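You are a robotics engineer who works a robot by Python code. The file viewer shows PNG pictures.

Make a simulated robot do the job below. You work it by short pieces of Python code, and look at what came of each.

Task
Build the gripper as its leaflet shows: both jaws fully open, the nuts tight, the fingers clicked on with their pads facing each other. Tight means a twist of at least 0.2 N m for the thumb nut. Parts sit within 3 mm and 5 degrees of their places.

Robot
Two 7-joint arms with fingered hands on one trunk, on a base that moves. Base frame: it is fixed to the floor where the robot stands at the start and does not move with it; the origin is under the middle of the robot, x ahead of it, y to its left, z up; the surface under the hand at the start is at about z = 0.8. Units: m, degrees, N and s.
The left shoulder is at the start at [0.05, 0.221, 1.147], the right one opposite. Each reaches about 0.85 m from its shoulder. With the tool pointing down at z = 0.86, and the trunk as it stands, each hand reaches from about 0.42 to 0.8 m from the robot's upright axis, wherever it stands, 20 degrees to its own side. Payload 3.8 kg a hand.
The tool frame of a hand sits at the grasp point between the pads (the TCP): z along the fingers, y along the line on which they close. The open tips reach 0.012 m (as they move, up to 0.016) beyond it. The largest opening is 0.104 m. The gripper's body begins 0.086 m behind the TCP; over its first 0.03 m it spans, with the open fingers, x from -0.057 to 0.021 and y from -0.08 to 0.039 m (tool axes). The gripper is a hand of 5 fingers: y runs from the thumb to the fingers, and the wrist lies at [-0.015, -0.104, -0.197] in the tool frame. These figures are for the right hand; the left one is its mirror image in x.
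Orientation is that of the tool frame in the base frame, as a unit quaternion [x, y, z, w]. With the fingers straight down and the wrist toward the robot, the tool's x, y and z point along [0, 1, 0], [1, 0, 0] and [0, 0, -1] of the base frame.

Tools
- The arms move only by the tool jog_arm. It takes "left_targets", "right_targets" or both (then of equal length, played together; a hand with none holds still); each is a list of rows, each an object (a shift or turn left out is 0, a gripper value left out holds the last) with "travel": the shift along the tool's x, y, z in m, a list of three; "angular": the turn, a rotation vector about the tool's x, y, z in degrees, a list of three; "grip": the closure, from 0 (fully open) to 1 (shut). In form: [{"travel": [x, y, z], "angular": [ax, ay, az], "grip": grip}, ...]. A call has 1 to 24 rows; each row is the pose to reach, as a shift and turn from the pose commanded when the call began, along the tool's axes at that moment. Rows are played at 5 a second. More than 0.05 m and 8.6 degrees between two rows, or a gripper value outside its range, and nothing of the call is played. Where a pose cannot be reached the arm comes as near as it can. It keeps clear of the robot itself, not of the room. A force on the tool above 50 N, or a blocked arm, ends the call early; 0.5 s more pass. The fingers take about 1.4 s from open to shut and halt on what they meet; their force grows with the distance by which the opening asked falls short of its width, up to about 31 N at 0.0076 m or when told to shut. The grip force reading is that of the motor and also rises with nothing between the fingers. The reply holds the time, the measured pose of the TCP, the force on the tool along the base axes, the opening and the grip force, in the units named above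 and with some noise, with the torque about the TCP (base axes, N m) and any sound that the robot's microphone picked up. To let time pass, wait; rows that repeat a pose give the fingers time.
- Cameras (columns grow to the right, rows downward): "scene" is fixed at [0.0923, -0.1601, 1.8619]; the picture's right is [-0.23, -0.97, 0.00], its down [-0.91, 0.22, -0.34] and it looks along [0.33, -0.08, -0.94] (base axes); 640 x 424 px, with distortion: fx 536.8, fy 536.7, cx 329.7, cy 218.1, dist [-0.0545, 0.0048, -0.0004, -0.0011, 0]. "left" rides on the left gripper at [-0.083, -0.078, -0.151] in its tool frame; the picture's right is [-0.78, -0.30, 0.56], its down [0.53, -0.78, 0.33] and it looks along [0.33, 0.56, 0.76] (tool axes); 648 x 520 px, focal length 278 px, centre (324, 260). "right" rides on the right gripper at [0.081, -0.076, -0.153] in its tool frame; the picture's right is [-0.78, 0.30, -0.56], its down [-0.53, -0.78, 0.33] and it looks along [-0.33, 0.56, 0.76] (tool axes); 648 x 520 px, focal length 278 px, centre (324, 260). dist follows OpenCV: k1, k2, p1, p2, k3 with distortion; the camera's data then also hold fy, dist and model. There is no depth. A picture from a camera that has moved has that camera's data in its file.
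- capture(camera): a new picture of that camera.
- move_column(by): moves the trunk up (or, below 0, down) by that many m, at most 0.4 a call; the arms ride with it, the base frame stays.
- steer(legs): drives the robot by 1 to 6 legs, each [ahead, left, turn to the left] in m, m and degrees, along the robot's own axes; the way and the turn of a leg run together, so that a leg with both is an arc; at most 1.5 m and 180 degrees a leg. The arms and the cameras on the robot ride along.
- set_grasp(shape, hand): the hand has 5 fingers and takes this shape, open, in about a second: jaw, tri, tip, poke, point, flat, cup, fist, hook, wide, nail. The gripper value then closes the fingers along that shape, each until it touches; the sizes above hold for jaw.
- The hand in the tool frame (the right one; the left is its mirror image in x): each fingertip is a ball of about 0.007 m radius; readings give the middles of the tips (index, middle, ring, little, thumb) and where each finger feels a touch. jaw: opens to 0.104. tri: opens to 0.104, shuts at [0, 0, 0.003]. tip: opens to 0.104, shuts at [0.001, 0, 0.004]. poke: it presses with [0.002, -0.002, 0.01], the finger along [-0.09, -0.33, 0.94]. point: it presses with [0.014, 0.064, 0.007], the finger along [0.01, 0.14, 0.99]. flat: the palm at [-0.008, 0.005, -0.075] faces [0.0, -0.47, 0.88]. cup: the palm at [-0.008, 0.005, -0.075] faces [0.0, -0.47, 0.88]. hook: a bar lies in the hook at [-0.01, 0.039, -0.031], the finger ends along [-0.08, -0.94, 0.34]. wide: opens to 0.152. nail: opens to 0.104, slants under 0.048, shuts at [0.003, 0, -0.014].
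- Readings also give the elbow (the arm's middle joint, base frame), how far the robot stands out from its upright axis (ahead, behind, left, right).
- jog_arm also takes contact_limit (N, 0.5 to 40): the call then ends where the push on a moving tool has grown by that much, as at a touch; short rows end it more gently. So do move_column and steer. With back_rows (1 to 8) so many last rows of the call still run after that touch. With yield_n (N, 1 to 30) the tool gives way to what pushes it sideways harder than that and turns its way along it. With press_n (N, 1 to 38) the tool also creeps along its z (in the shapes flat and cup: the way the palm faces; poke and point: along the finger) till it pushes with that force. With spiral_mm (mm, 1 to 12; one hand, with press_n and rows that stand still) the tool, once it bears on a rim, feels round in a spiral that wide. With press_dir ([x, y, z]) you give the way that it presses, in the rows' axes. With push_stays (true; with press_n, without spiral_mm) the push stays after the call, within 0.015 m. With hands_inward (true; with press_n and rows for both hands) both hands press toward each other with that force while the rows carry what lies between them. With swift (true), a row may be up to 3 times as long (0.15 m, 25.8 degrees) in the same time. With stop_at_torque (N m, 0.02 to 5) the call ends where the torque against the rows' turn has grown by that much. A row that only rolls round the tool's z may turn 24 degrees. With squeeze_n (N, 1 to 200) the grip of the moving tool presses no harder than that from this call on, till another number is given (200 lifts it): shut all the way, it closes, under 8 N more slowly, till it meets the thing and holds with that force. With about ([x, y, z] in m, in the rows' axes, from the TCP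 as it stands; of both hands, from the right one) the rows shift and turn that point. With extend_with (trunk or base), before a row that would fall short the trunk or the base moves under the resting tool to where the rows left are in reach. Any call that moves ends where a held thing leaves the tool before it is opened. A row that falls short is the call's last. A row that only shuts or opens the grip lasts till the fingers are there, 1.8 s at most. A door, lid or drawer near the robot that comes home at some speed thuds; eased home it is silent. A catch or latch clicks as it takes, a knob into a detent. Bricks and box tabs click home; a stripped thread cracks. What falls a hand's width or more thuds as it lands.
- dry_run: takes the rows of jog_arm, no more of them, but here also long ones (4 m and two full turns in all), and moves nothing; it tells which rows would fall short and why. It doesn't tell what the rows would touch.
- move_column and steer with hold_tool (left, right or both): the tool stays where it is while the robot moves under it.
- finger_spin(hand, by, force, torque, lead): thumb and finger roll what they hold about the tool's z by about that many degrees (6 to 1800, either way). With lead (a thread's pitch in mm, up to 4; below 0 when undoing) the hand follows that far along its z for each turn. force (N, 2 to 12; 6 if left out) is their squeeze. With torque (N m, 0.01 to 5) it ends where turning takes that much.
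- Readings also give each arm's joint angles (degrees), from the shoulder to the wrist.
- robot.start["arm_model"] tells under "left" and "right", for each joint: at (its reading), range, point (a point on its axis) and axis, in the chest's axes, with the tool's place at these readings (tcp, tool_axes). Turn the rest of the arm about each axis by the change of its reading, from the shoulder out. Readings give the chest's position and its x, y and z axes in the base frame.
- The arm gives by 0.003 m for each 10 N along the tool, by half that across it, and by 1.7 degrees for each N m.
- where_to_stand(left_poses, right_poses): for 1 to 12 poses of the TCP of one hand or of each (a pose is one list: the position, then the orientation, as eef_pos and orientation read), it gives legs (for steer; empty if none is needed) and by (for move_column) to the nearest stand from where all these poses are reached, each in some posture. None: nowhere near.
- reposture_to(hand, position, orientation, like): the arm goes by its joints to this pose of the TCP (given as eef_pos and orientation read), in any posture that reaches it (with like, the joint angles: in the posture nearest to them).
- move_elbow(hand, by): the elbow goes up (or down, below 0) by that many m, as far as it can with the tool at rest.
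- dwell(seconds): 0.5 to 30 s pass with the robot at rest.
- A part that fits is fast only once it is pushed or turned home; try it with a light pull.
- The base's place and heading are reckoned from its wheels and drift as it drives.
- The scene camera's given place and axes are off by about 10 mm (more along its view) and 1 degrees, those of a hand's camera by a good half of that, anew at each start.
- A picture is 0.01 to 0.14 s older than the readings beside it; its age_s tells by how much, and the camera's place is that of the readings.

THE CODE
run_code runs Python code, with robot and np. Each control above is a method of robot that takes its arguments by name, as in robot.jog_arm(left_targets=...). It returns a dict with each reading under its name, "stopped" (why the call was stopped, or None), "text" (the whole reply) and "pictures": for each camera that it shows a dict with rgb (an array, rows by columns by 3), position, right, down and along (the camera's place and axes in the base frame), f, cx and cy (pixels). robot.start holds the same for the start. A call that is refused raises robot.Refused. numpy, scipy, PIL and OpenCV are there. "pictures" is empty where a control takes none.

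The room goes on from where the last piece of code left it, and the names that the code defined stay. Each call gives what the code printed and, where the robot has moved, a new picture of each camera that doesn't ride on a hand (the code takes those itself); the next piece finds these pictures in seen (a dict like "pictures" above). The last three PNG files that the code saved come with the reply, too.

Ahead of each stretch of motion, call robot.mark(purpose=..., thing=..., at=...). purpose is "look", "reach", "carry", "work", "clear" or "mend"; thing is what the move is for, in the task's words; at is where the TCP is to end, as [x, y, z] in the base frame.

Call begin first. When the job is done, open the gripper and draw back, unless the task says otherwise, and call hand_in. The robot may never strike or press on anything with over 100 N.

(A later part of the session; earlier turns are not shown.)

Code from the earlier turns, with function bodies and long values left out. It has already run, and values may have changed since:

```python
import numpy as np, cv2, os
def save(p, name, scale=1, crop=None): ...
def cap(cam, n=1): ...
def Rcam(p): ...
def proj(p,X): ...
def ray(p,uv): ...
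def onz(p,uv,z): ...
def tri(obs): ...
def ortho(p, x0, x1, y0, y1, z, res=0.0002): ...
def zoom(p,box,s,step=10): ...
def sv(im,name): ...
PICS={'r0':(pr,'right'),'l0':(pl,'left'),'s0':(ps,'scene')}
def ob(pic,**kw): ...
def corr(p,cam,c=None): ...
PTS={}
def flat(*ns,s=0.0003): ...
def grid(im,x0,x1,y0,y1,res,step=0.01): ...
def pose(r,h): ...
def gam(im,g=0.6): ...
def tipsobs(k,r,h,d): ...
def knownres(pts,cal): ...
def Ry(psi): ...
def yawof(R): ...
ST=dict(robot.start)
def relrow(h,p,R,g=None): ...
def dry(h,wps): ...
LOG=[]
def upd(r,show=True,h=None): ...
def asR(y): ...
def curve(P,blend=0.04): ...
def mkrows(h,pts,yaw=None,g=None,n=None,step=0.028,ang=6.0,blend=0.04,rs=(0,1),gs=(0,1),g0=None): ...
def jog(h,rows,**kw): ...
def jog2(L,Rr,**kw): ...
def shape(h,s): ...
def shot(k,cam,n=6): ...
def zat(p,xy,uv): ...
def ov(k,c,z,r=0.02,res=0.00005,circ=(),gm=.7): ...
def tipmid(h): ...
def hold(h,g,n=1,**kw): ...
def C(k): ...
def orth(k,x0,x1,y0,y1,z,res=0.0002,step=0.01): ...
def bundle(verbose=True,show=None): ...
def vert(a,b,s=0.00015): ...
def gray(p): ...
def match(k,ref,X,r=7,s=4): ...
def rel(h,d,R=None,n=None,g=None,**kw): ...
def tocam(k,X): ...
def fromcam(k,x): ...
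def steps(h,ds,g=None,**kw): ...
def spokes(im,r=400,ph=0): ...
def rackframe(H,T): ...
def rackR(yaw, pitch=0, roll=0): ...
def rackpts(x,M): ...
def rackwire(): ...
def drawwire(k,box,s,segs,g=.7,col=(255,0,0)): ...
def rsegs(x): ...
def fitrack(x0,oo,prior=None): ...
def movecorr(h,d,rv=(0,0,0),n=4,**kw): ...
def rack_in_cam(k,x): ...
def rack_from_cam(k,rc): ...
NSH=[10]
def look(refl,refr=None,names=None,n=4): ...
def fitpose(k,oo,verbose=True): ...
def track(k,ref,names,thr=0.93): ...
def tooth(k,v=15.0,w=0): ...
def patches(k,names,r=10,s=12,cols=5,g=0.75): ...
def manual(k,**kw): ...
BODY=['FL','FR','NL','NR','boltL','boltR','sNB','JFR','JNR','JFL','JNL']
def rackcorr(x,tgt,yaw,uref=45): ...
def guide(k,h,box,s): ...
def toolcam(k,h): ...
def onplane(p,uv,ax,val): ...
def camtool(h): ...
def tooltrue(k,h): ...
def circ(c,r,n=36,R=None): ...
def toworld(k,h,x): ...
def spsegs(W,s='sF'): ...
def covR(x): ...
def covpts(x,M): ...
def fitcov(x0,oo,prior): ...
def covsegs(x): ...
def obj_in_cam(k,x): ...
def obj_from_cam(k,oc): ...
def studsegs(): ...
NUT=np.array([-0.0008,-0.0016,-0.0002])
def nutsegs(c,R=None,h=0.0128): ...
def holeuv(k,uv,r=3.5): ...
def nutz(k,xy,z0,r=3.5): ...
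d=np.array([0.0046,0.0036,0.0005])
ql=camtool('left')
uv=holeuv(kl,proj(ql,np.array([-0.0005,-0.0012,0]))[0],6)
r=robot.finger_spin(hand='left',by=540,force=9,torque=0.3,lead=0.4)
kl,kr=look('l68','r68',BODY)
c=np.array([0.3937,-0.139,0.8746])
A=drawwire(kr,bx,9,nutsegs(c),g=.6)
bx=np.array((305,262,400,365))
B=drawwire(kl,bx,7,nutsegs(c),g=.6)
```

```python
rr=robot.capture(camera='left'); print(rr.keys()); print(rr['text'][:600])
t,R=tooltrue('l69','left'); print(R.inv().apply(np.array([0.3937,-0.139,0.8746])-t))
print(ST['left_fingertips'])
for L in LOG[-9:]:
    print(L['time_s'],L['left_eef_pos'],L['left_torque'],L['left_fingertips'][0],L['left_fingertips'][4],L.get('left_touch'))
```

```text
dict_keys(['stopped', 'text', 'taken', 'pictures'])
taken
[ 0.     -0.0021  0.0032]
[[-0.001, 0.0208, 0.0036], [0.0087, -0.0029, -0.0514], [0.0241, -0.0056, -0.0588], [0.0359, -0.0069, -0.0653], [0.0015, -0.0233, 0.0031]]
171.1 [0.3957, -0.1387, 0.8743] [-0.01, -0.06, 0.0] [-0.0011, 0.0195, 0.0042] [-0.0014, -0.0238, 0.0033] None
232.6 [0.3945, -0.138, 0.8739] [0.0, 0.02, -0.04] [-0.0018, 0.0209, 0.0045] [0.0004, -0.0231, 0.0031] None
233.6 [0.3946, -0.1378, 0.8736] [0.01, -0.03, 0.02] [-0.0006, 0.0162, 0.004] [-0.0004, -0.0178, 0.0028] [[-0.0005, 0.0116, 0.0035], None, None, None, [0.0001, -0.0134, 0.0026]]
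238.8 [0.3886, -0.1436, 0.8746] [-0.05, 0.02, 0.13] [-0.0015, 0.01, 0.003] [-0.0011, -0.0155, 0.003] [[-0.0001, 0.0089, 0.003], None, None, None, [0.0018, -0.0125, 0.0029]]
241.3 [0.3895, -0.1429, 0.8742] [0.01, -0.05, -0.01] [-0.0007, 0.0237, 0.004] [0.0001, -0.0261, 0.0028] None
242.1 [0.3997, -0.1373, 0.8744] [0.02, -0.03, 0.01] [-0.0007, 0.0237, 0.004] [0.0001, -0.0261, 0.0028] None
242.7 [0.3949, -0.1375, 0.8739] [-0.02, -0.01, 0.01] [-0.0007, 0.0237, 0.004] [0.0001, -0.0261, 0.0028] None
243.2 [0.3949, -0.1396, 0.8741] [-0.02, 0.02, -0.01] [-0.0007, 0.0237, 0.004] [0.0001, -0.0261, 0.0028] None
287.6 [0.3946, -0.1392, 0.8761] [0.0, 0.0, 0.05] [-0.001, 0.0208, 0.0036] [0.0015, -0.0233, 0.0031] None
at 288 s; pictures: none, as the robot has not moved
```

```python
jog('left',[{'travel':[0.0004,-0.0005,0.0016]},{'travel':[0.0007,-0.0009,0.0032]}])
hold('left',1.0,squeeze_n=25)
print(ST['left_touch'],ST['left_fingertips'][0],ST['left_fingertips'][4])
kl,kr=look('l69',None,BODY); t,R=tooltrue(kl,'left'); print(R.inv().apply(np.array([0.3937,-0.139,0.8746])-t))
k0=kl
rows=[{'angular':[0,0,2.0*(i+1)]} for i in range(8)]
r=jog('left',rows,stop_at_torque=0.3,about=[-0.0006,-0.0012,0])
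print(ST['left_touch'],ST['left_fingertips'][0],ST['left_fingertips'][4])
kl,kr=look(k0,'r69',BODY); t,R=tooltrue(kl,'left'); print(R.inv().apply(np.array([0.3937,-0.139,0.8746])-t))
bx=np.array((305,280,385,365))
sv(np.hstack([drawwire(k,bx,8,[],g=.6) for k in(k0,kl)]),'a.png')
```

```text
left t 288.3 [ 0.3958 -0.1398  0.874 ] yaw -58.20 tilt [0.11 0.03] F [0.9, 0.0, 0.5] T [0.01, -0.01, 0.01] w 0.0288 gf 0.0
  stopped: None {"left joints allow a turn about the tool's z of": [150.0, -140.0]}
left t 289.6 [ 0.395  -0.138   0.8744] yaw -57.95 tilt [0.22 0.06] F [0.5, 0.7, 0.1] T [-0.01, 0.03, 0.07] w 0.0175 gf 25.3
  stopped: None {'left_mean force': [-0.04, 0.36, 0.07], 'left_touch': [[-0.0011, 0.0121, 0.0041], None, None, None, [-0.0005, -0.0135, 0.003]], 'right_mean force': [0.22, 0.01, -0.13], "left joints allow a turn about the tool's z of": [150.0, -140.0]}
[[-0.0011, 0.0121, 0.0041], None, None, None, [-0.0005, -0.0135, 0.003]] [-0.0014, 0.015, 0.0041] [0.0, -0.0183, 0.0026]
l70 dp [-0.6 -1.7 -0.7] [0.03 0.02 0.09] n 7 maxres 0.25
[-0.0018 -0.0014 -0.0003]
left t 291.8 [ 0.3958 -0.1378  0.8744] yaw -73.56 tilt [0.11 0.02] F [4.4, 1.4, -0.5] T [-0.01, 0.0, 0.21] w 0.0174 gf 24.9
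  stopped: None {'left_touch': [[-0.0004, 0.0123, 0.0042], None, None, None, [-0.0016, -0.0133, 0.0025]], "left joints allow a turn about the tool's z of": [130.0, -150.0]}
[[-0.0004, 0.0123, 0.0042], None, None, None, [-0.0016, -0.0133, 0.0025]] [-0.0002, 0.0155, 0.0041] [-0.0037, -0.0173, 0.0032]
l71 dp [-0.3 -1.2 -0.1] [ 0.04 -0.04 -0.11] n 4 maxres 0.39
r71 dp [-0.3 -0.8  0.1] [ 0.05 -0.02 -0.01] n 5 maxres 0.08
[-0.0031 -0.0011 -0.0002]
at 292 s; pictures: scene, a.png
```

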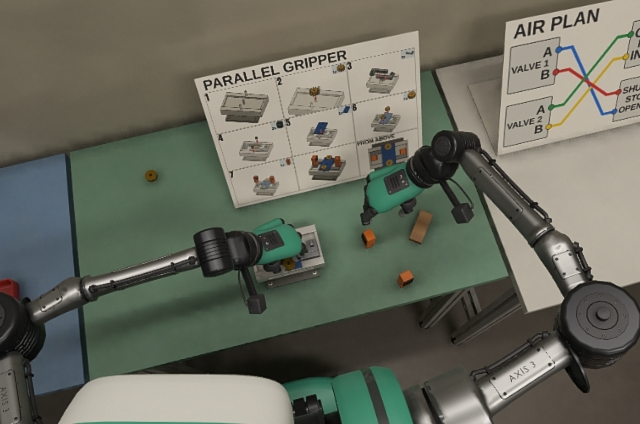

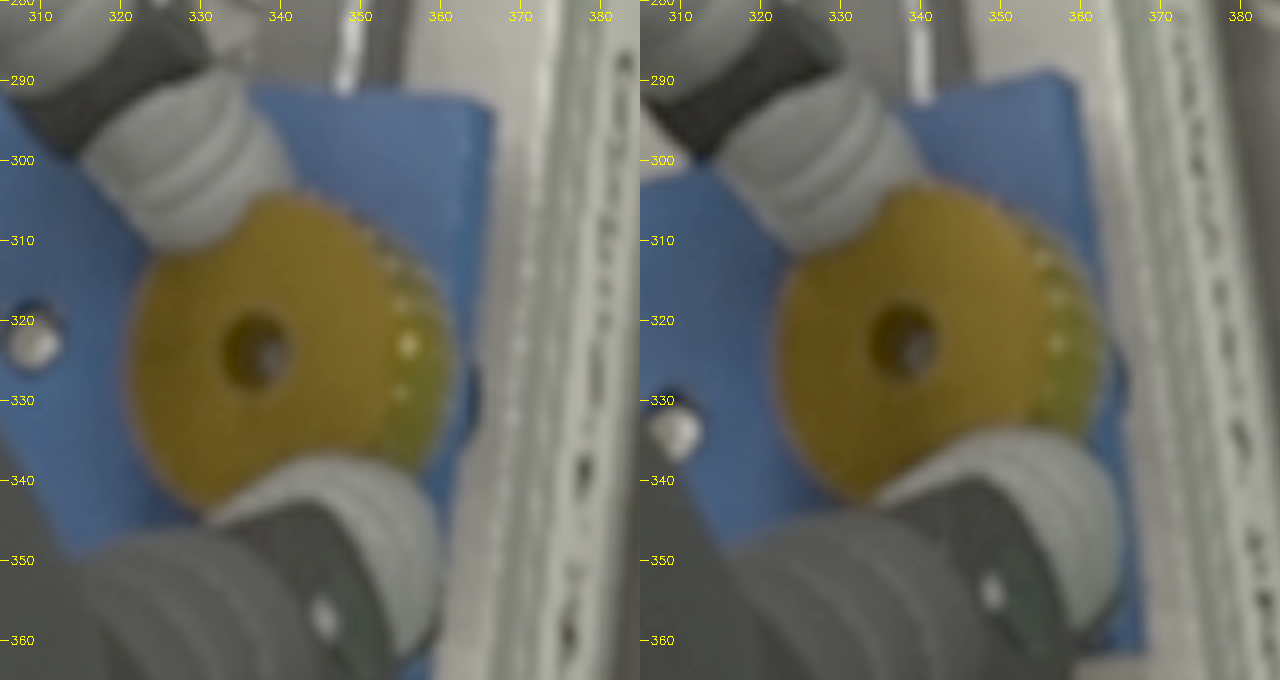

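```python
k0=kl
rows=[{'angular':[0,0,1.5*(i+1)],'travel':[-0.0001*(i+1),0,0]} for i in range(8)]
r=jog('left',rows,stop_at_torque=0.12,about=[-0.002,-0.0012,0])
print(ST['left_touch'],ST['left_fingertips'][0],ST['left_fingertips'][4])
kl,kr=look(k0,'r71',BODY); t,R=tooltrue(kl,'left'); print(R.inv().apply(np.array([0.3937,-0.139,0.8746])-t))
bx=np.array((305,280,385,365))
sv(np.hstack([drawwire(k,bx,8,[],g=.6) for k in(k0,kl)]),'a.png')
```

```text
left t 293.6 [ 0.3916 -0.1404  0.8736] yaw -85.87 tilt [-0.34 -0.13] F [-4.7, 2.9, -0.3] T [0.01, -0.01, 0.21] w 0.0169 gf 24.9
  stopped: None {'left_touch': [[-0.0003, 0.0109, 0.0043], None, None, None, [0.0, -0.0132, 0.0029]], "left joints allow a turn about the tool's z of": [120.0, -160.0]}
[[-0.0003, 0.0109, 0.0043], None, None, None, [0.0, -0.0132, 0.0029]] [-0.0009, 0.0139, 0.0041] [-0.0015, -0.0177, 0.0027]
l72 dp [-0.2 -0.4 -0.1] [0.03 0.01 0.02] n 4 maxres 0.26
r72 dp [ 0.4  0.6 -0.6] [-0.02  0.01  0.01] n 6 maxres 0.40
[ 0.0019 -0.0015 -0.0005]
at 294 s; pictures: scene, a.png
```

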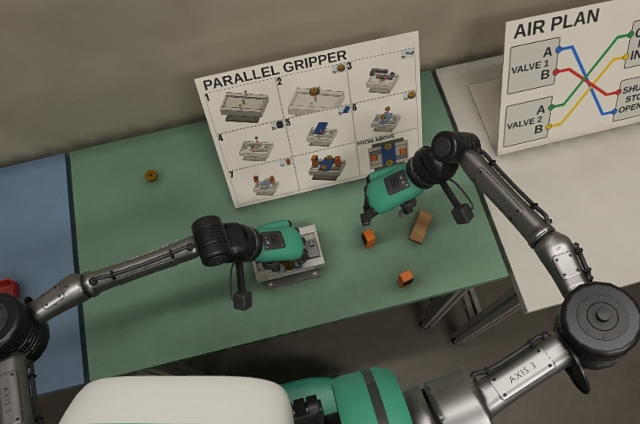

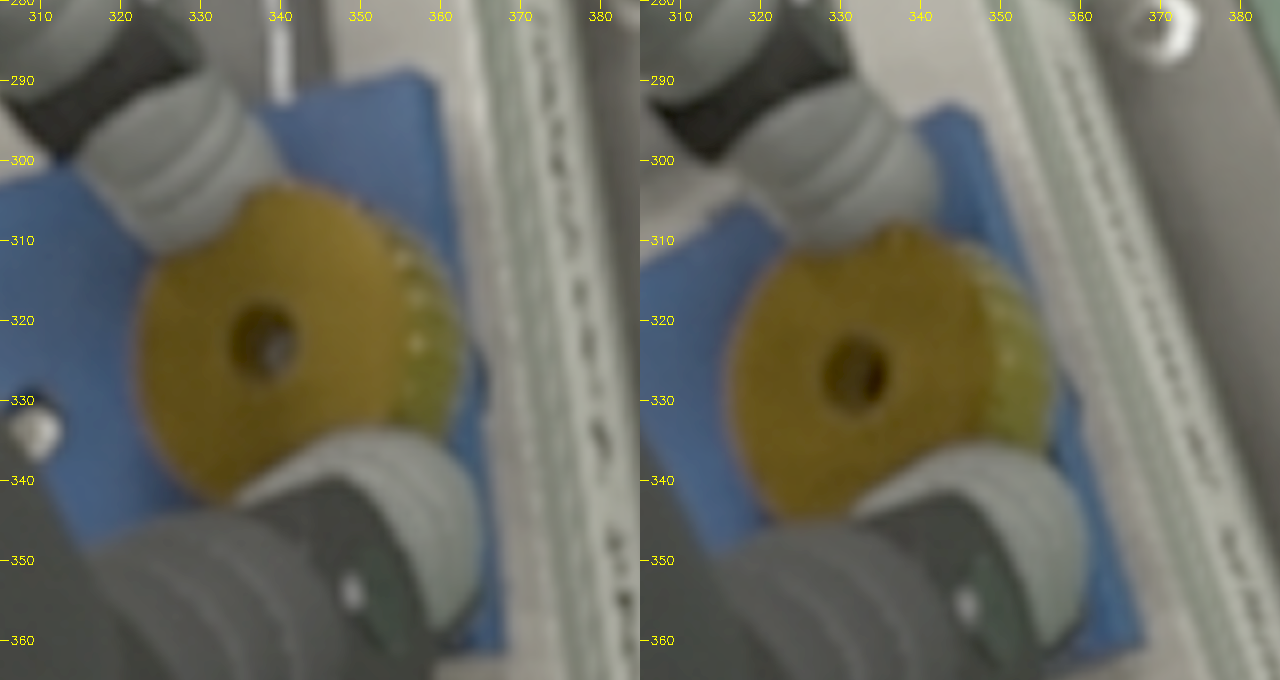

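```python
k0=kl
rows=[{'angular':[0,0,1.5*(i+1)],'travel':[0.0001*(i+1),0,0],'grip':1.0} for i in range(7)]
r=jog('left',rows,stop_at_torque=0.12,about=[-0.0006,-0.0012,0],squeeze_n=200)
print(ST['left_touch'],ST['left_fingertips'][0],ST['left_fingertips'][4])
kl,kr=look(k0,'r72',BODY); t,R=tooltrue(kl,'left'); print(R.inv().apply(np.array([0.3937,-0.139,0.8746])-t))
bx=np.array((305,280,385,365))
sv(np.hstack([drawwire(k,bx,8,[],g=.6) for k in(k0,kl)]),'a.png')
```

```text
left t 295.5 [ 0.3867 -0.139   0.8742] yaw -96.54 tilt [-0.34  0.02] F [-9.6, 5.2, -0.4] T [-0.02, 0.05, 0.19] w 0.0167 gf 31.4
  stopped: None {'left_touch': [[0.0001, 0.0084, 0.002], None, None, None, [0.002, -0.0132, 0.0025]], "left joints allow a turn about the tool's z of": [110.0, -170.0]}
[[0.0001, 0.0084, 0.002], None, None, None, [0.002, -0.0132, 0.0025]] [-0.0023, 0.0109, 0.0027] [-0.0015, -0.0177, 0.0027]
l73 dp [-0.6 -1.   0.2] [-0.03 -0.06  0.02] n 6 maxres 0.58
r73 dp [ 1.1  0.2 -1.9] [-0.01  0.07  0.05] n 5 maxres 0.61
[ 0.0063 -0.0026 -0.0005]
at 296 s; pictures: scene, a.png
```

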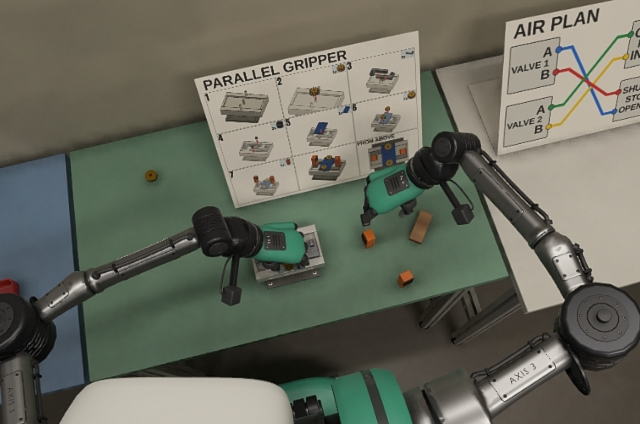

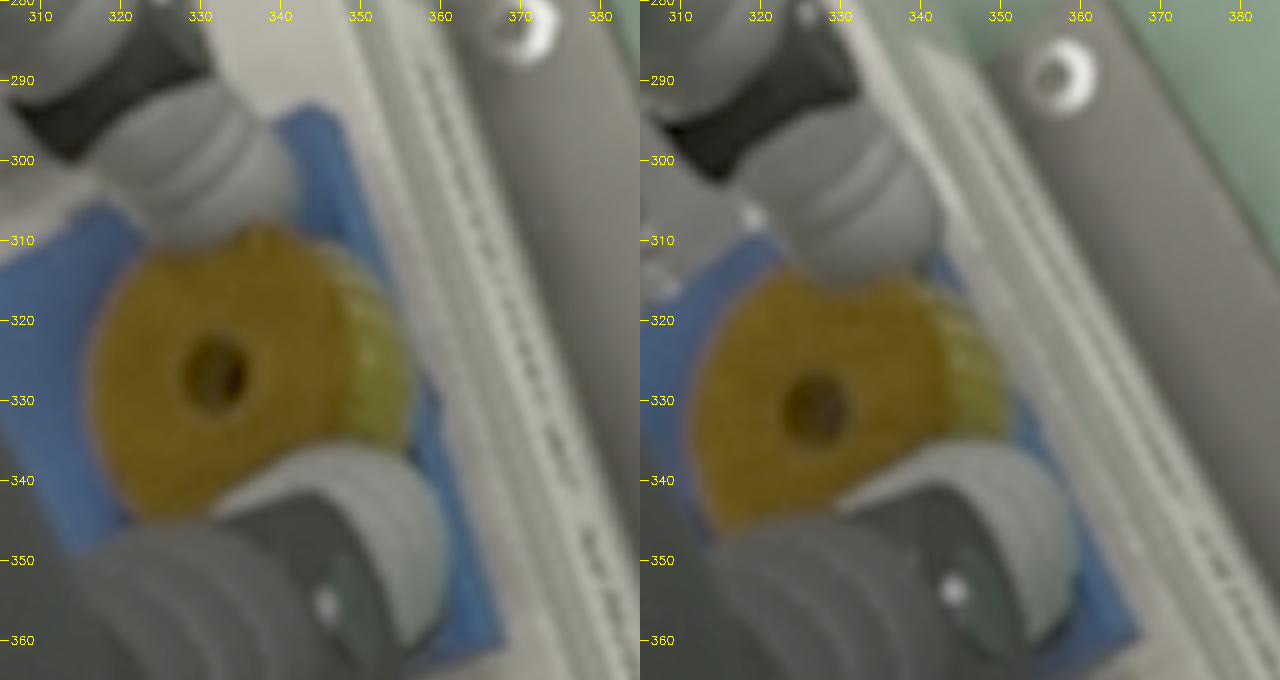

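```python
robot.mark(purpose='mend',thing='first thumb nut',at=[0.394,-0.139,0.882])
jog('left',[{'grip':0.66},{'grip':0.62,'travel':[0,0,-0.003]},{'grip':0.58,'travel':[0,0,-0.008]}])
shape('left','tri')
hold('left',0.62)
print(np.array(ST['left_fingertips']))
kl,kr=look('l73','r72',BODY); t,R=tooltrue(kl,'left'); print(t,R.inv().apply(np.array([0.3937,-0.139,0.8746])-t))
save(PICS[kl][0],'a.png',1.6)
bx=np.array((290,110,410,230)); sv(drawwire(kr,bx,7,[],g=.6),'b.png')
```

```text
left t 298.5 [ 0.3945 -0.1391  0.8822] yaw -96.54 tilt [-0.01 -0.11] F [0.1, 0.2, 0.2] T [-0.02, 0.0, 0.01] w 0.042 gf 0.1
  stopped: None {"left joints allow a turn about the tool's z of": [110.0, -180.0]}
left t 299.4 [ 0.3943 -0.1403  0.8826] yaw -96.54 tilt [-0.01 -0.11] F [-0.1, -0.1, -0.1] T [0.02, 0.03, 0.02] w 0.1027 gf 0.0
[[-0.0076  0.058   0.0032]
 [ 0.0088  0.0553  0.0049]
 [ 0.0249 -0.0067 -0.0559]
 [ 0.0374 -0.0072 -0.0621]
 [ 0.0005 -0.0589  0.0027]]
left t 301.3 [ 0.3942 -0.1403  0.8826] yaw -96.54 tilt [-0.01 -0.11] F [0.8, 0.1, 0.1] T [-0.01, -0.03, 0.0] w 0.0394 gf 0.0
  stopped: None {'left_mean force': [-0.05, -0.13, 0.1], 'right_mean force': [-0.19, -0.06, -0.09], "left joints allow a turn about the tool's z of": [110.0, -180.0]}
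[[-0.0084  0.0258  0.0029]
 [ 0.0077  0.027   0.0038]
 [ 0.0236 -0.0064 -0.0551]
 [ 0.0374 -0.0072 -0.0621]
 [-0.0002 -0.027   0.0034]]
l74 dp [-0.2 -0.3 -0.4] [-0.03 -0.05 -0.03] n 5 maxres 0.23
r74 dp [ 0.2 -0.2  0.2] [ 0.02  0.02 -0.05] n 5 maxres 0.37
[ 0.3943 -0.1412  0.8824] [-0.0009 -0.0021  0.0078]
at 301 s; pictures: scene, a.png, b.png
```

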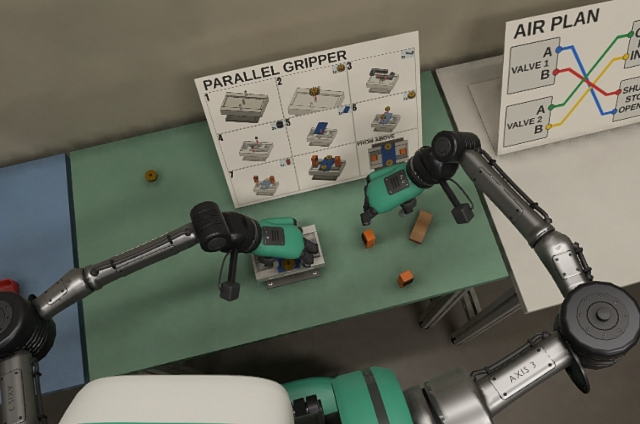

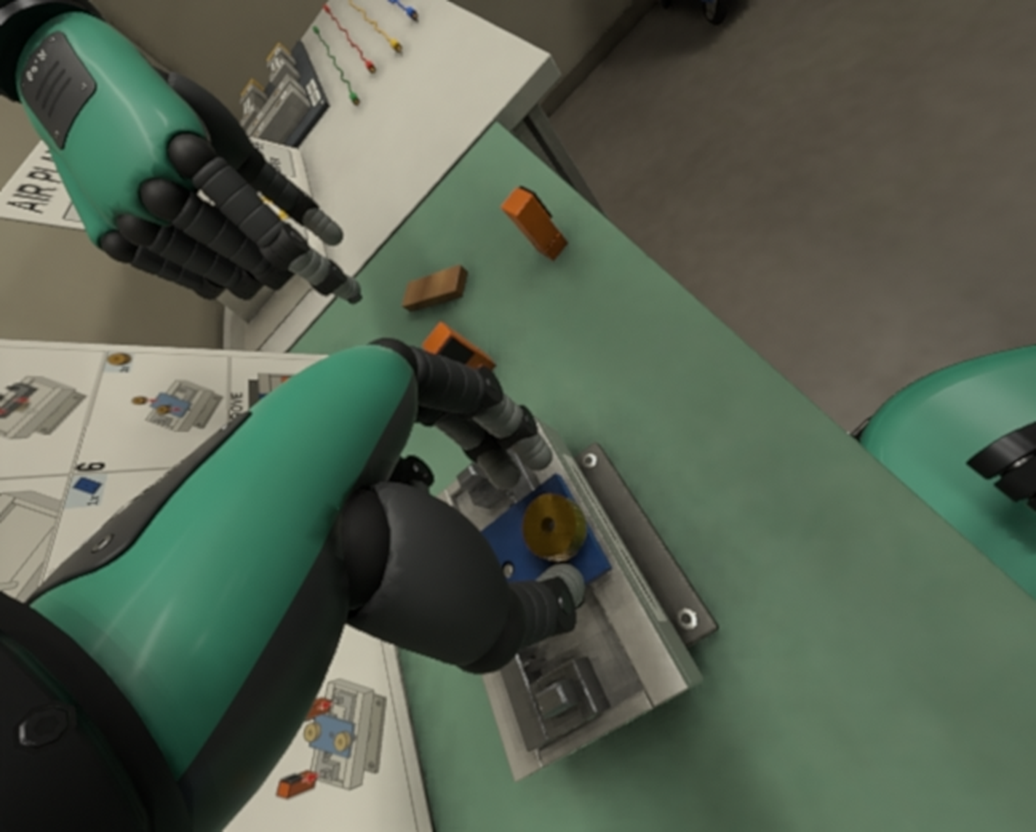

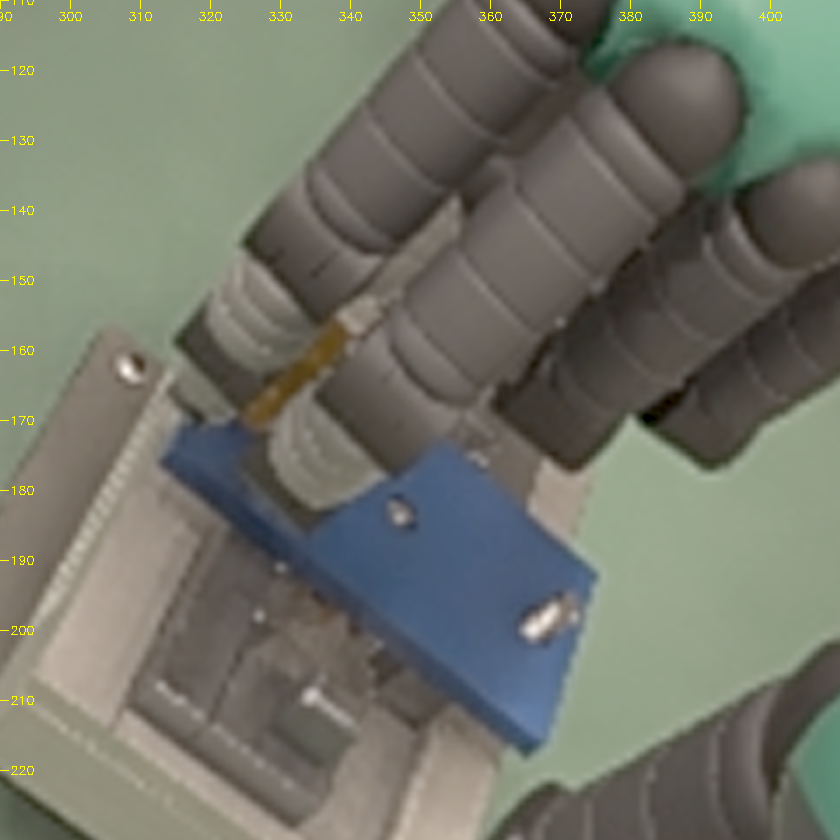

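```python
robot.mark(purpose='work',thing='first thumb nut',at=[0.394,-0.139,0.8748])
jog('left',[{'travel':[0,-0.0012,0.003],'grip':0.64},{'travel':[0,-0.0017,0.006],'grip':0.66},{'travel':[0,-0.0017,0.0076],'grip':0.68}],contact_limit=4)
hold('left',1.0,squeeze_n=200)
print(ST['left_touch'],np.array(ST['left_fingertips'])[[0,1,4]])
kl,kr=look('l74',None,BODY); t,R=tooltrue(kl,'left'); nn=R.inv().apply(np.array([0.3937,-0.139,0.8746])-t); print(nn)
k0=kl
rows=[{'angular':[0,0,2.0*(i+1)]} for i in range(14)]
r=jog('left',rows,stop_at_torque=0.3,about=[-0.0008,-0.0004,0])
print(ST['left_touch'],np.array(ST['left_fingertips'])[[0,1,4]])
kl,kr=look(k0,'r74',BODY); t,R=tooltrue(kl,'left'); print(R.inv().apply(np.array([0.3937,-0.139,0.8746])-t))
bx=np.array((305,280,385,365))
sv(np.hstack([drawwire(k,bx,8,[],g=.6) for k in(k0,kl)]),'a.png')
```

```text
left t 302.3 [ 0.3937 -0.137   0.8738] yaw -96.54 tilt [-0.01 -0.11] F [-0.6, -0.2, 0.4] T [-0.02, 0.05, 0.03] w 0.0328 gf 0.1
  stopped: None {"left joints allow a turn about the tool's z of": [110.0, -180.0]}
left t 303.8 [ 0.3938 -0.1368  0.874 ] yaw -96.54 tilt [-0.01 -0.11] F [-0.1, 0.3, 0.1] T [-0.01, -0.02, 0.01] w 0.0172 gf 21.5
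  stopped: None {'left_mean force': [0.16, -0.18, 0.03], 'left_touch': [[-0.0071, 0.0108, 0.004], [0.0072, 0.012, 0.004], None, None, [-0.0004, -0.0114, 0.0027]], 'right_mean force': [-0.05, -0.21, 0.09], "left joints allow a turn about the tool's z of": [110.0, -180.0]}
[[-0.0071, 0.0108, 0.004], [0.0072, 0.012, 0.004], None, None, [-0.0004, -0.0114, 0.0027]] [[-0.0091  0.0154  0.0042]
 [ 0.0102  0.0147  0.0036]
 [-0.0005 -0.0161  0.0023]]
l75 dp [-0.6  0.1 -0.3] [-0.01 -0.01 -0.01] n 5 maxres 0.15
[-0.0005  0.0005 -0.0003]
left t 309.7 [ 0.3936 -0.1367  0.8738] yaw -123.24 tilt [0. 0.] F [0.7, 0.6, 1.0] T [-0.06, 0.03, 0.32] w 0.0138 gf 31.1
  stopped: stopped in row 14 (left hand): the torque grew by the amount asked; the commanded pose is now the measured one {'left_touch': [[-0.0072, 0.0101, 0.0026], [0.0073, 0.011, 0.0038], None, None, [0.0052, -0.0111, 0.0024]], "left joints allow a turn about the tool's z of": [80.0, -210.0], 'stopped in row 14 (left hand)': 'the torque grew by the amount asked; the commanded pose is now the measured one'}
[[-0.0072, 0.0101, 0.0026], [0.0073, 0.011, 0.0038], None, None, [0.0052, -0.0111, 0.0024]] [[-0.0103  0.0134  0.0031]
 [ 0.0102  0.0147  0.0036]
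 [ 0.0052 -0.0149  0.0017]]
l76 dp [-0.2 -0.6  0.4] [ 0.03 -0.01 -0.  ] n 1 maxres 0.03
r76 dp [ 0.1 -0.2  0.2] [ 0.01  0.01 -0.01] n 5 maxres 0.09
[-0.      0.0005 -0.0008]
at 310 s; pictures: scene, a.png
```

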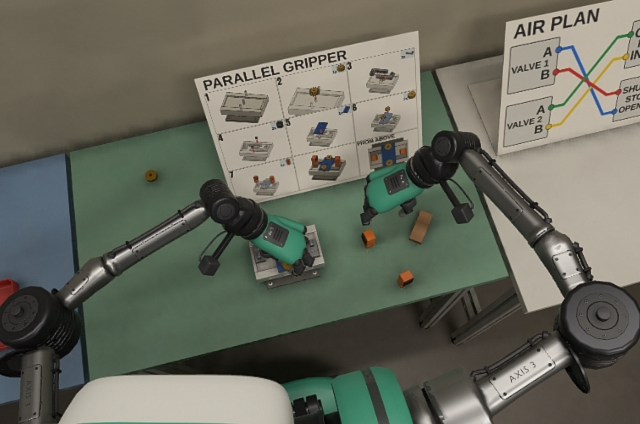

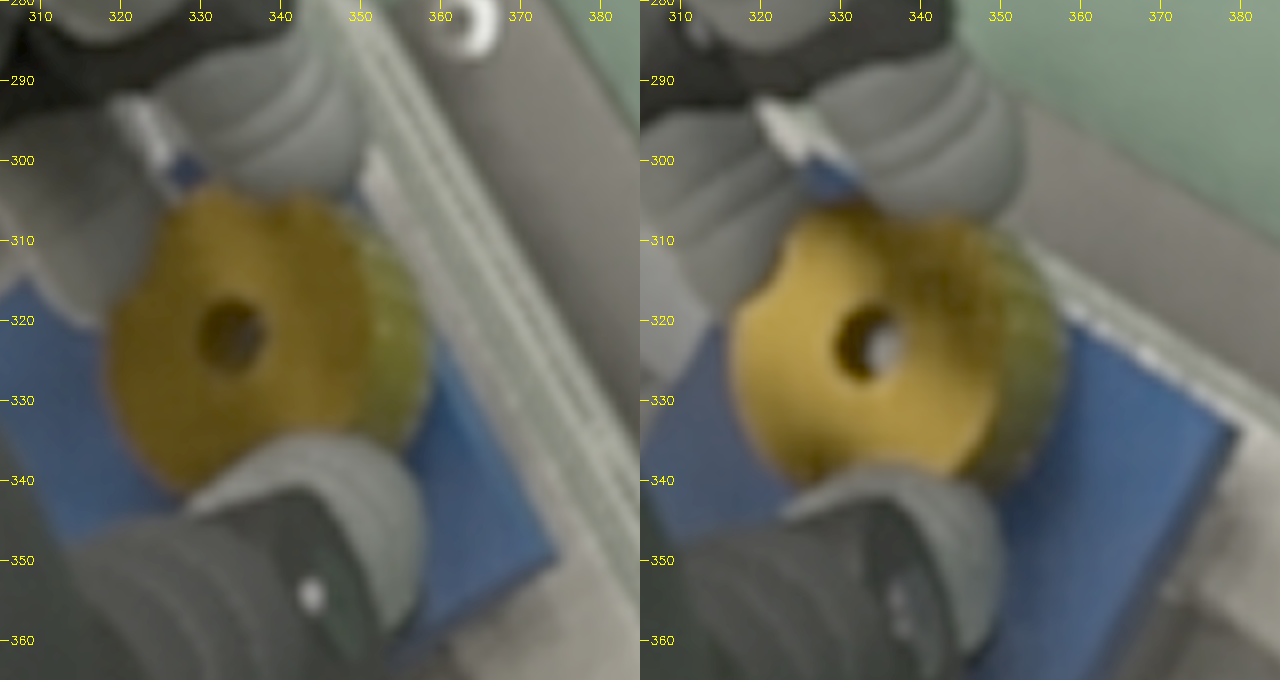

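```python
nf=PTS['nutF']; print(nf)
tg=nf-Ry(-20).apply(NUT*[1,1,0]); tg[2]=0.835
dry('left',[(np.array([0.52,0.03,0.90]),-70),(tg,-20),(tg-[0,0,0.022],-20)])
robot.mark(purpose='clear',thing='first thumb nut',at=[0.394,-0.138,0.90])
jog('left',[{'grip':0.66},{'grip':0.6,'travel':[0,0,-0.004]},{'grip':0.55,'travel':[0,0,-0.014]}])
robot.mark(purpose='reach',thing='second thumb nut',at=[float(tg[0]),float(tg[1]),0.8138])
t,R=pose(ST,'left')
rows=mkrows('left',[t+[0.004,0.006,0.02],np.array([0.52,0.04,0.905]),tg+[-0.01,-0.003,0.04],tg],-20,n=22,g=0.0,rs=(0.05,0.92),gs=(0.25,0.9))
jog('left',rows)
shape('left','tip')
kl,kr=look(None,'r74',BODY); shot(kl,'left',4)
print(nutz(kr,PTS['sNT'][:2],0.874))
save(PICS[kl][0],'a.png',1.6)
bx=np.array((290,130,400,240)); sv(drawwire(kr,bx,8,[],g=.6),'b.png')
```

```text
[0.6818 0.1117 0.8136]
left t 311.6 [ 0.3942 -0.1363  0.8874] yaw -123.83 tilt [0. 0.] F [-0.1, 0.2, -0.1] T [0.03, -0.03, 0.01] w 0.0456 gf 0.0
  stopped: None {"left joints allow a turn about the tool's z of": [80.0, -210.0]}
left t 316.4 [0.6809 0.1119 0.8352] yaw -19.95 tilt [-0.07  0.09] F [-0.2, -1.4, -1.5] T [0.0, 0.0, -0.02] w 0.1011 gf 0.0
  stopped: None {"left joints allow a turn about the tool's z of": [50.0, -80.0]}
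left t 317.3 [0.6809 0.1118 0.8354] yaw -19.95 tilt [-0.13  0.19] F [-0.1, -1.4, 0.0] T [0.04, -0.04, -0.02] w 0.1039 gf 0.0
[[-0.0018  0.0572  0.0031]
 [ 0.0093 -0.0031 -0.0414]
 [ 0.0254 -0.0072 -0.0553]
 [ 0.0359 -0.0092 -0.0615]
 [ 0.0001 -0.06    0.0006]]
r77 dp [ 0.1 -0.2 -0. ] [ 0.02  0.01 -0.01] n 3 maxres 0.06
(np.float64(0.8748), np.float64(0.03), array([333.44, 159.44]))
at 317 s; pictures: scene, a.png, b.png
```

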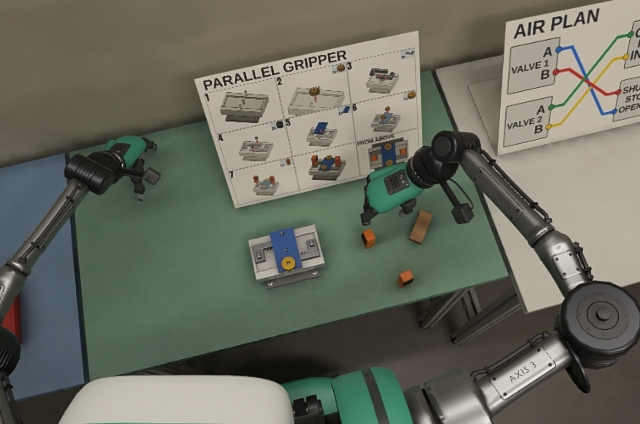

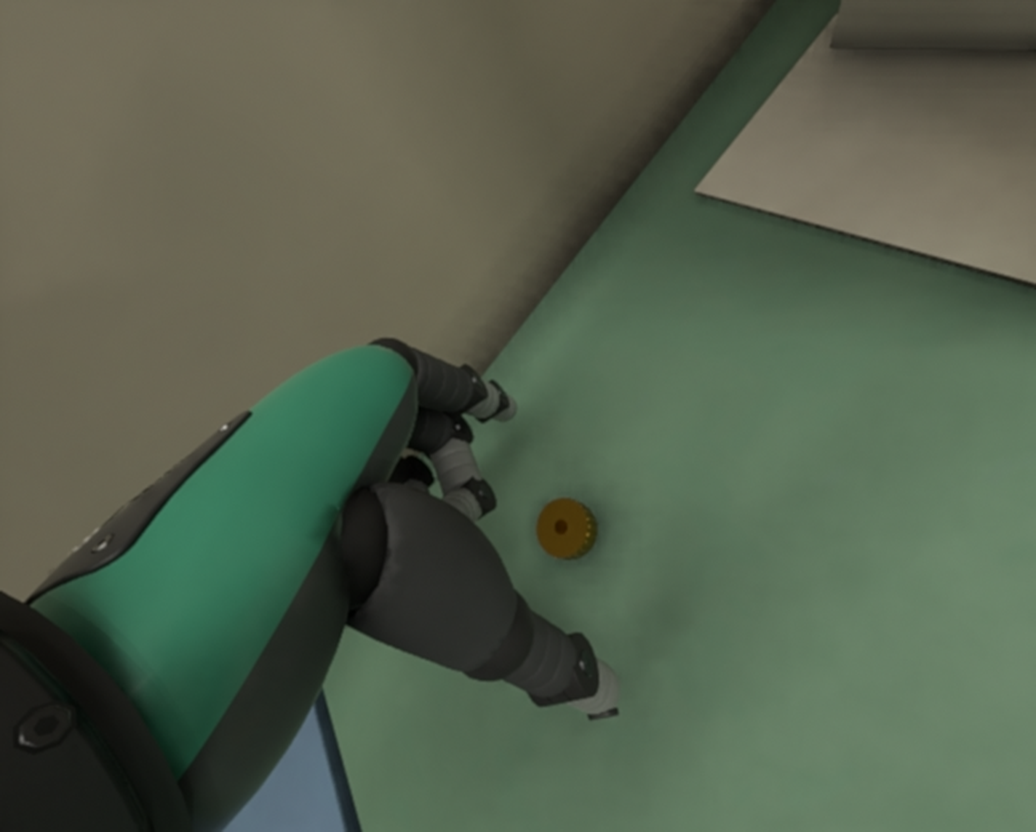

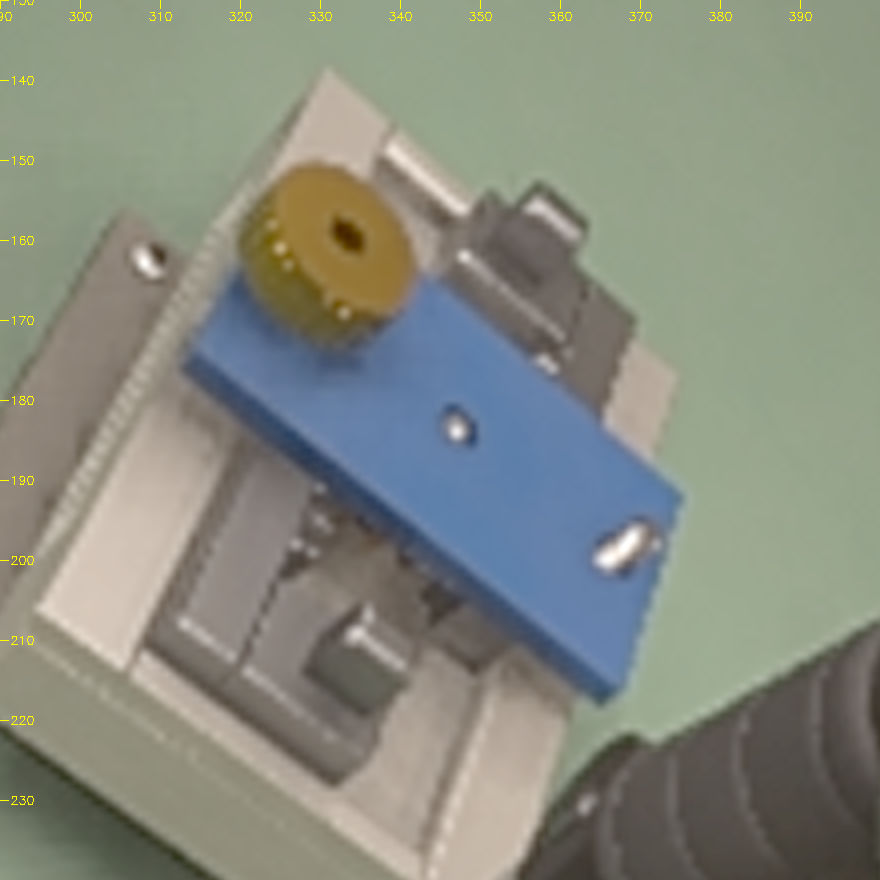

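```python
uv=holeuv(kl,(350.5,329.3),5.5); print(uv)
uv0=holeuv('t1',(345,326),6); print(uv0,onplane(ql,uv0,2,0.0127))
for z in(0.0207,0.0217,0.0227): print(onplane(ql,uv,2,z))
def area(k,uv):
    im=PICS[k][0]['rgb'].astype(float); U,V=np.meshgrid(np.arange(648),np.arange(520)); m=np.hypot(U-uv[0]-3,V-uv[1]-1)<26
    f=(im[...,0]-im[...,2])/(im.sum(2)+1); lo=np.median(f[(np.hypot(U-uv[0]-3,V-uv[1]-1)>24)&m]); hi=np.median(f[np.hypot(U-uv[0]-3,V-uv[1]-1)<15])
    return (np.clip((f-lo)/(hi-lo),0,1)[m]>0.5).sum()
print(area('t1',uv0),area(kl,uv))
bx=np.array((320,295,390,365)); n2=onplane(ql,uv,2,0.0217); t,R=tooltrue(kl,'left'); w=t+R.apply(n2); print(w)
sv(drawwire(kl,bx,10,nutsegs(w),g=.6),'a.png')
```

```text
[350.2952 328.8969]
[344.6249 325.675 ] [-0.0005  0.0004  0.0127]
[ 0.     -0.0004  0.0207]
[ 0.0004 -0.0001  0.0217]
[0.0009 0.0003 0.0227]
1169 1055
[0.6819 0.1107 0.8142]
at 317 s; pictures: a.png
```

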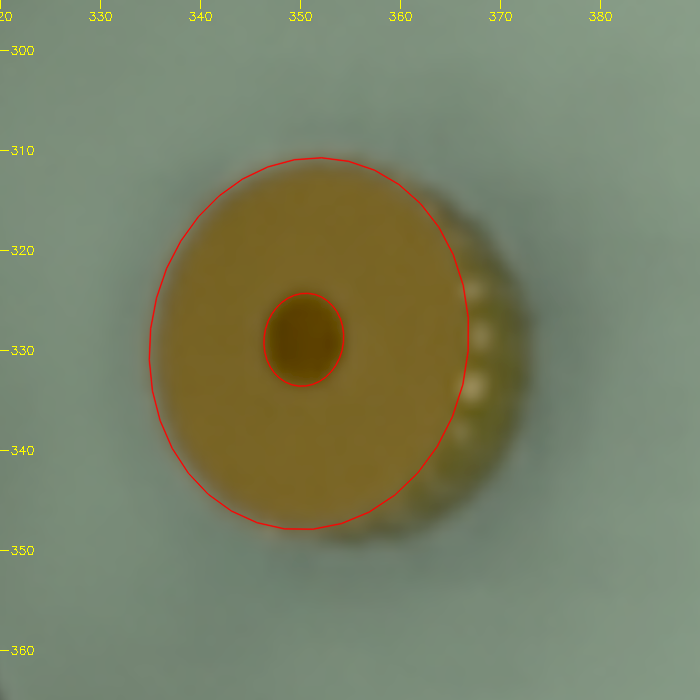

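```python
d=np.array([0.0012,0.0011,0.0215])
fr=[0.08,0.22,0.42,0.64,0.85,1.0]; gs=[0.12,0.25,0.38,0.5,0.6,0.66]
jog('left',[{'travel':(d*[min(1,f*2),min(1,f*2),f]).tolist(),'grip':g} for f,g in zip(fr,gs)])
hold('left',1.0,squeeze_n=8)
print(ST['left_touch'],np.array(ST['left_fingertips'])[[0,4]])
NSH[0]+=1; kl='l%d'%NSH[0]; shot(kl,'left',4); print(kl)
uv=holeuv(kl,(335.7,325),6); print(uv,onplane(ql,uv,2,-0.0002),holeuv('l60',(335.7,325),6))
bx=np.array((305,280,385,365))
sv(np.hstack([drawwire(k,bx,8,[],g=.6) for k in('l60',kl)]),'a.png')
```

```text
left t 319.0 [0.6838 0.1128 0.8138] yaw -19.95 tilt [-0.13  0.19] F [1.0, 0.7, 0.1] T [-0.03, 0.01, 0.01] w 0.038 gf 5.3
  stopped: None {"left joints allow a turn about the tool's z of": [40.0, -80.0]}
left t 320.6 [0.6838 0.1128 0.814 ] yaw -19.95 tilt [-0.13  0.19] F [-0.9, 0.7, -0.2] T [0.0, -0.02, -0.02] w 0.0172 gf 7.5
  stopped: None {'left_mean force': [0.0, 0.11, 0.18], 'left_touch': [[0.0001, 0.0117, 0.0041], None, None, None, [0.0004, -0.0131, 0.0026]], 'right_mean force': [-0.18, -0.14, -0.02], "left joints allow a turn about the tool's z of": [40.0, -80.0]}
[[0.0001, 0.0117, 0.0041], None, None, None, [0.0004, -0.0131, 0.0026]] [[-0.0005  0.0159  0.0044]
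 [-0.0001 -0.0182  0.0025]]
l78
[335.2844 324.3002] [-0.0007 -0.001  -0.0002] [335.4396 325.2882]
at 321 s; pictures: scene, a.png
```

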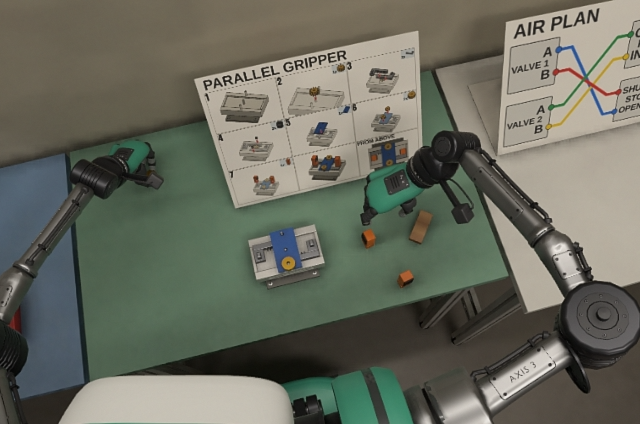

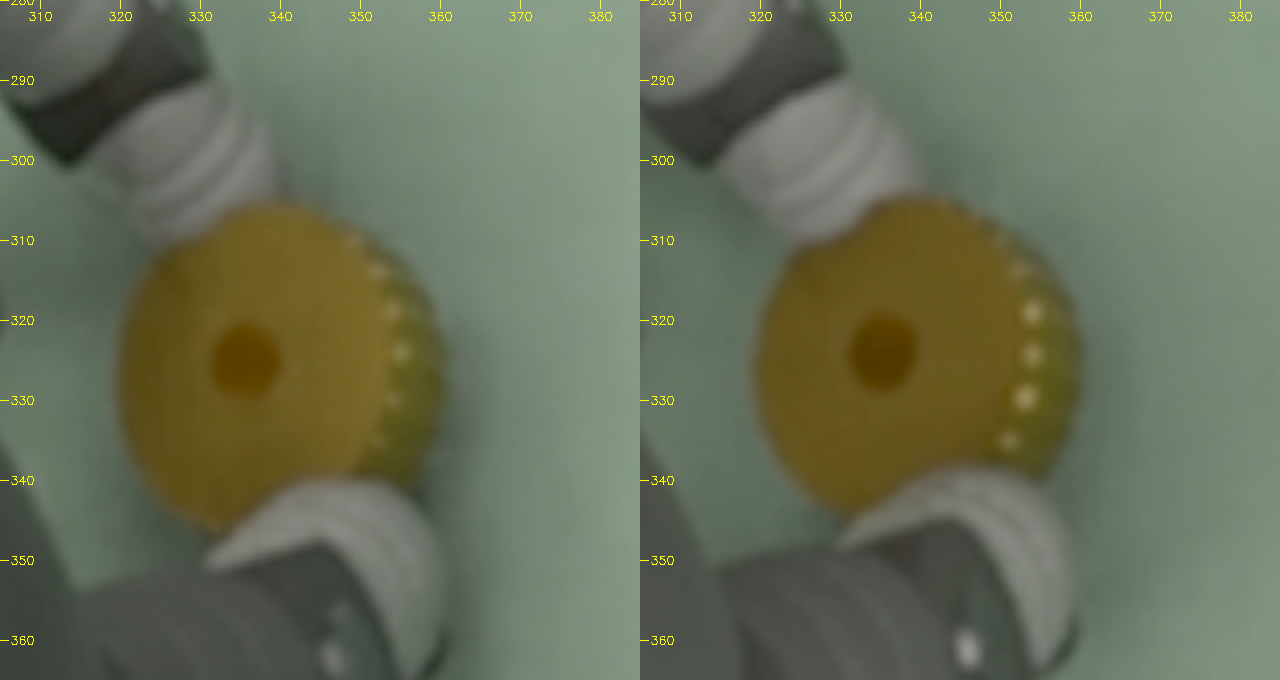

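```python
NUT=np.array([-0.0008,-0.0010,-0.0002])
tg=PTS['sFT']-Ry(-20).apply(NUT*[1,1,0]); tg[2]=0.889; print(tg)
dry('left',[(tg,-20),(tg-[0,0,0.015],-20),(tg-[0,0,0.015],-90),(tg-[0,0,0.015],-160)])
robot.mark(purpose='carry',thing='second thumb nut',at=[float(tg[0]),float(tg[1]),0.877])
t,R=pose(ST,'left')
rows=mkrows('left',[t+[0,0,0.06],np.array([0.50,0.04,0.905]),tg+[0.002,0.025,0.014],tg],-20,n=21)
jog('left',rows)
print(ST['left_touch'])
kl,kr=look('l61','r77',BODY)
print(kl,tooltrue(kl,'left')[0]); c=toworld(kl,'left',NUT); print(c)
u=proj(C(kr),c)[0]; bx=np.array((u[0]-45,u[1]-35,u[0]+30,u[1]+45)).round().astype(int)
sv(np.hstack([gam(zoom(PICS[kr][0],bx,9),.6),drawwire(kr,bx,9,nutsegs(c)+studsegs(),g=.6)]),'a.png')
bx=np.array((305,255,400,365))
sv(np.hstack([gam(zoom(PICS[kl][0],bx,7),.6),drawwire(kl,bx,7,nutsegs(c)+studsegs(),g=.6)]),'b.png')
sv(patches(kl,BODY),'c.png')
```

```text
[ 0.4608 -0.1383  0.889 ]
left t 325.3 [ 0.4615 -0.1385  0.8887] yaw -20.04 tilt [-0.03 -0.16] F [-1.1, -0.5, -0.3] T [-0.02, 0.0, -0.01] w 0.0183 gf 8.1
  stopped: None {'left_touch': [[-0.0011, 0.0117, 0.0033], None, None, None, [0.0003, -0.0139, 0.0033]], "left joints allow a turn about the tool's z of": [140.0, -90.0]}
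[[-0.0011, 0.0117, 0.0033], None, None, None, [0.0003, -0.0139, 0.0033]]
l79 dp [ 0.3 -0.4 -1.3] [ 0.02  0.03 -0.01] n 4 maxres 0.21
r79 dp [ 0.1 -0.2 -0.1] [ 0.02  0.01 -0.01] n 5 maxres 0.09
l79 [ 0.4615 -0.1388  0.8882]
[ 0.4602 -0.1392  0.8884]
at 325 s; pictures: scene, a.png, b.png, c.png
```

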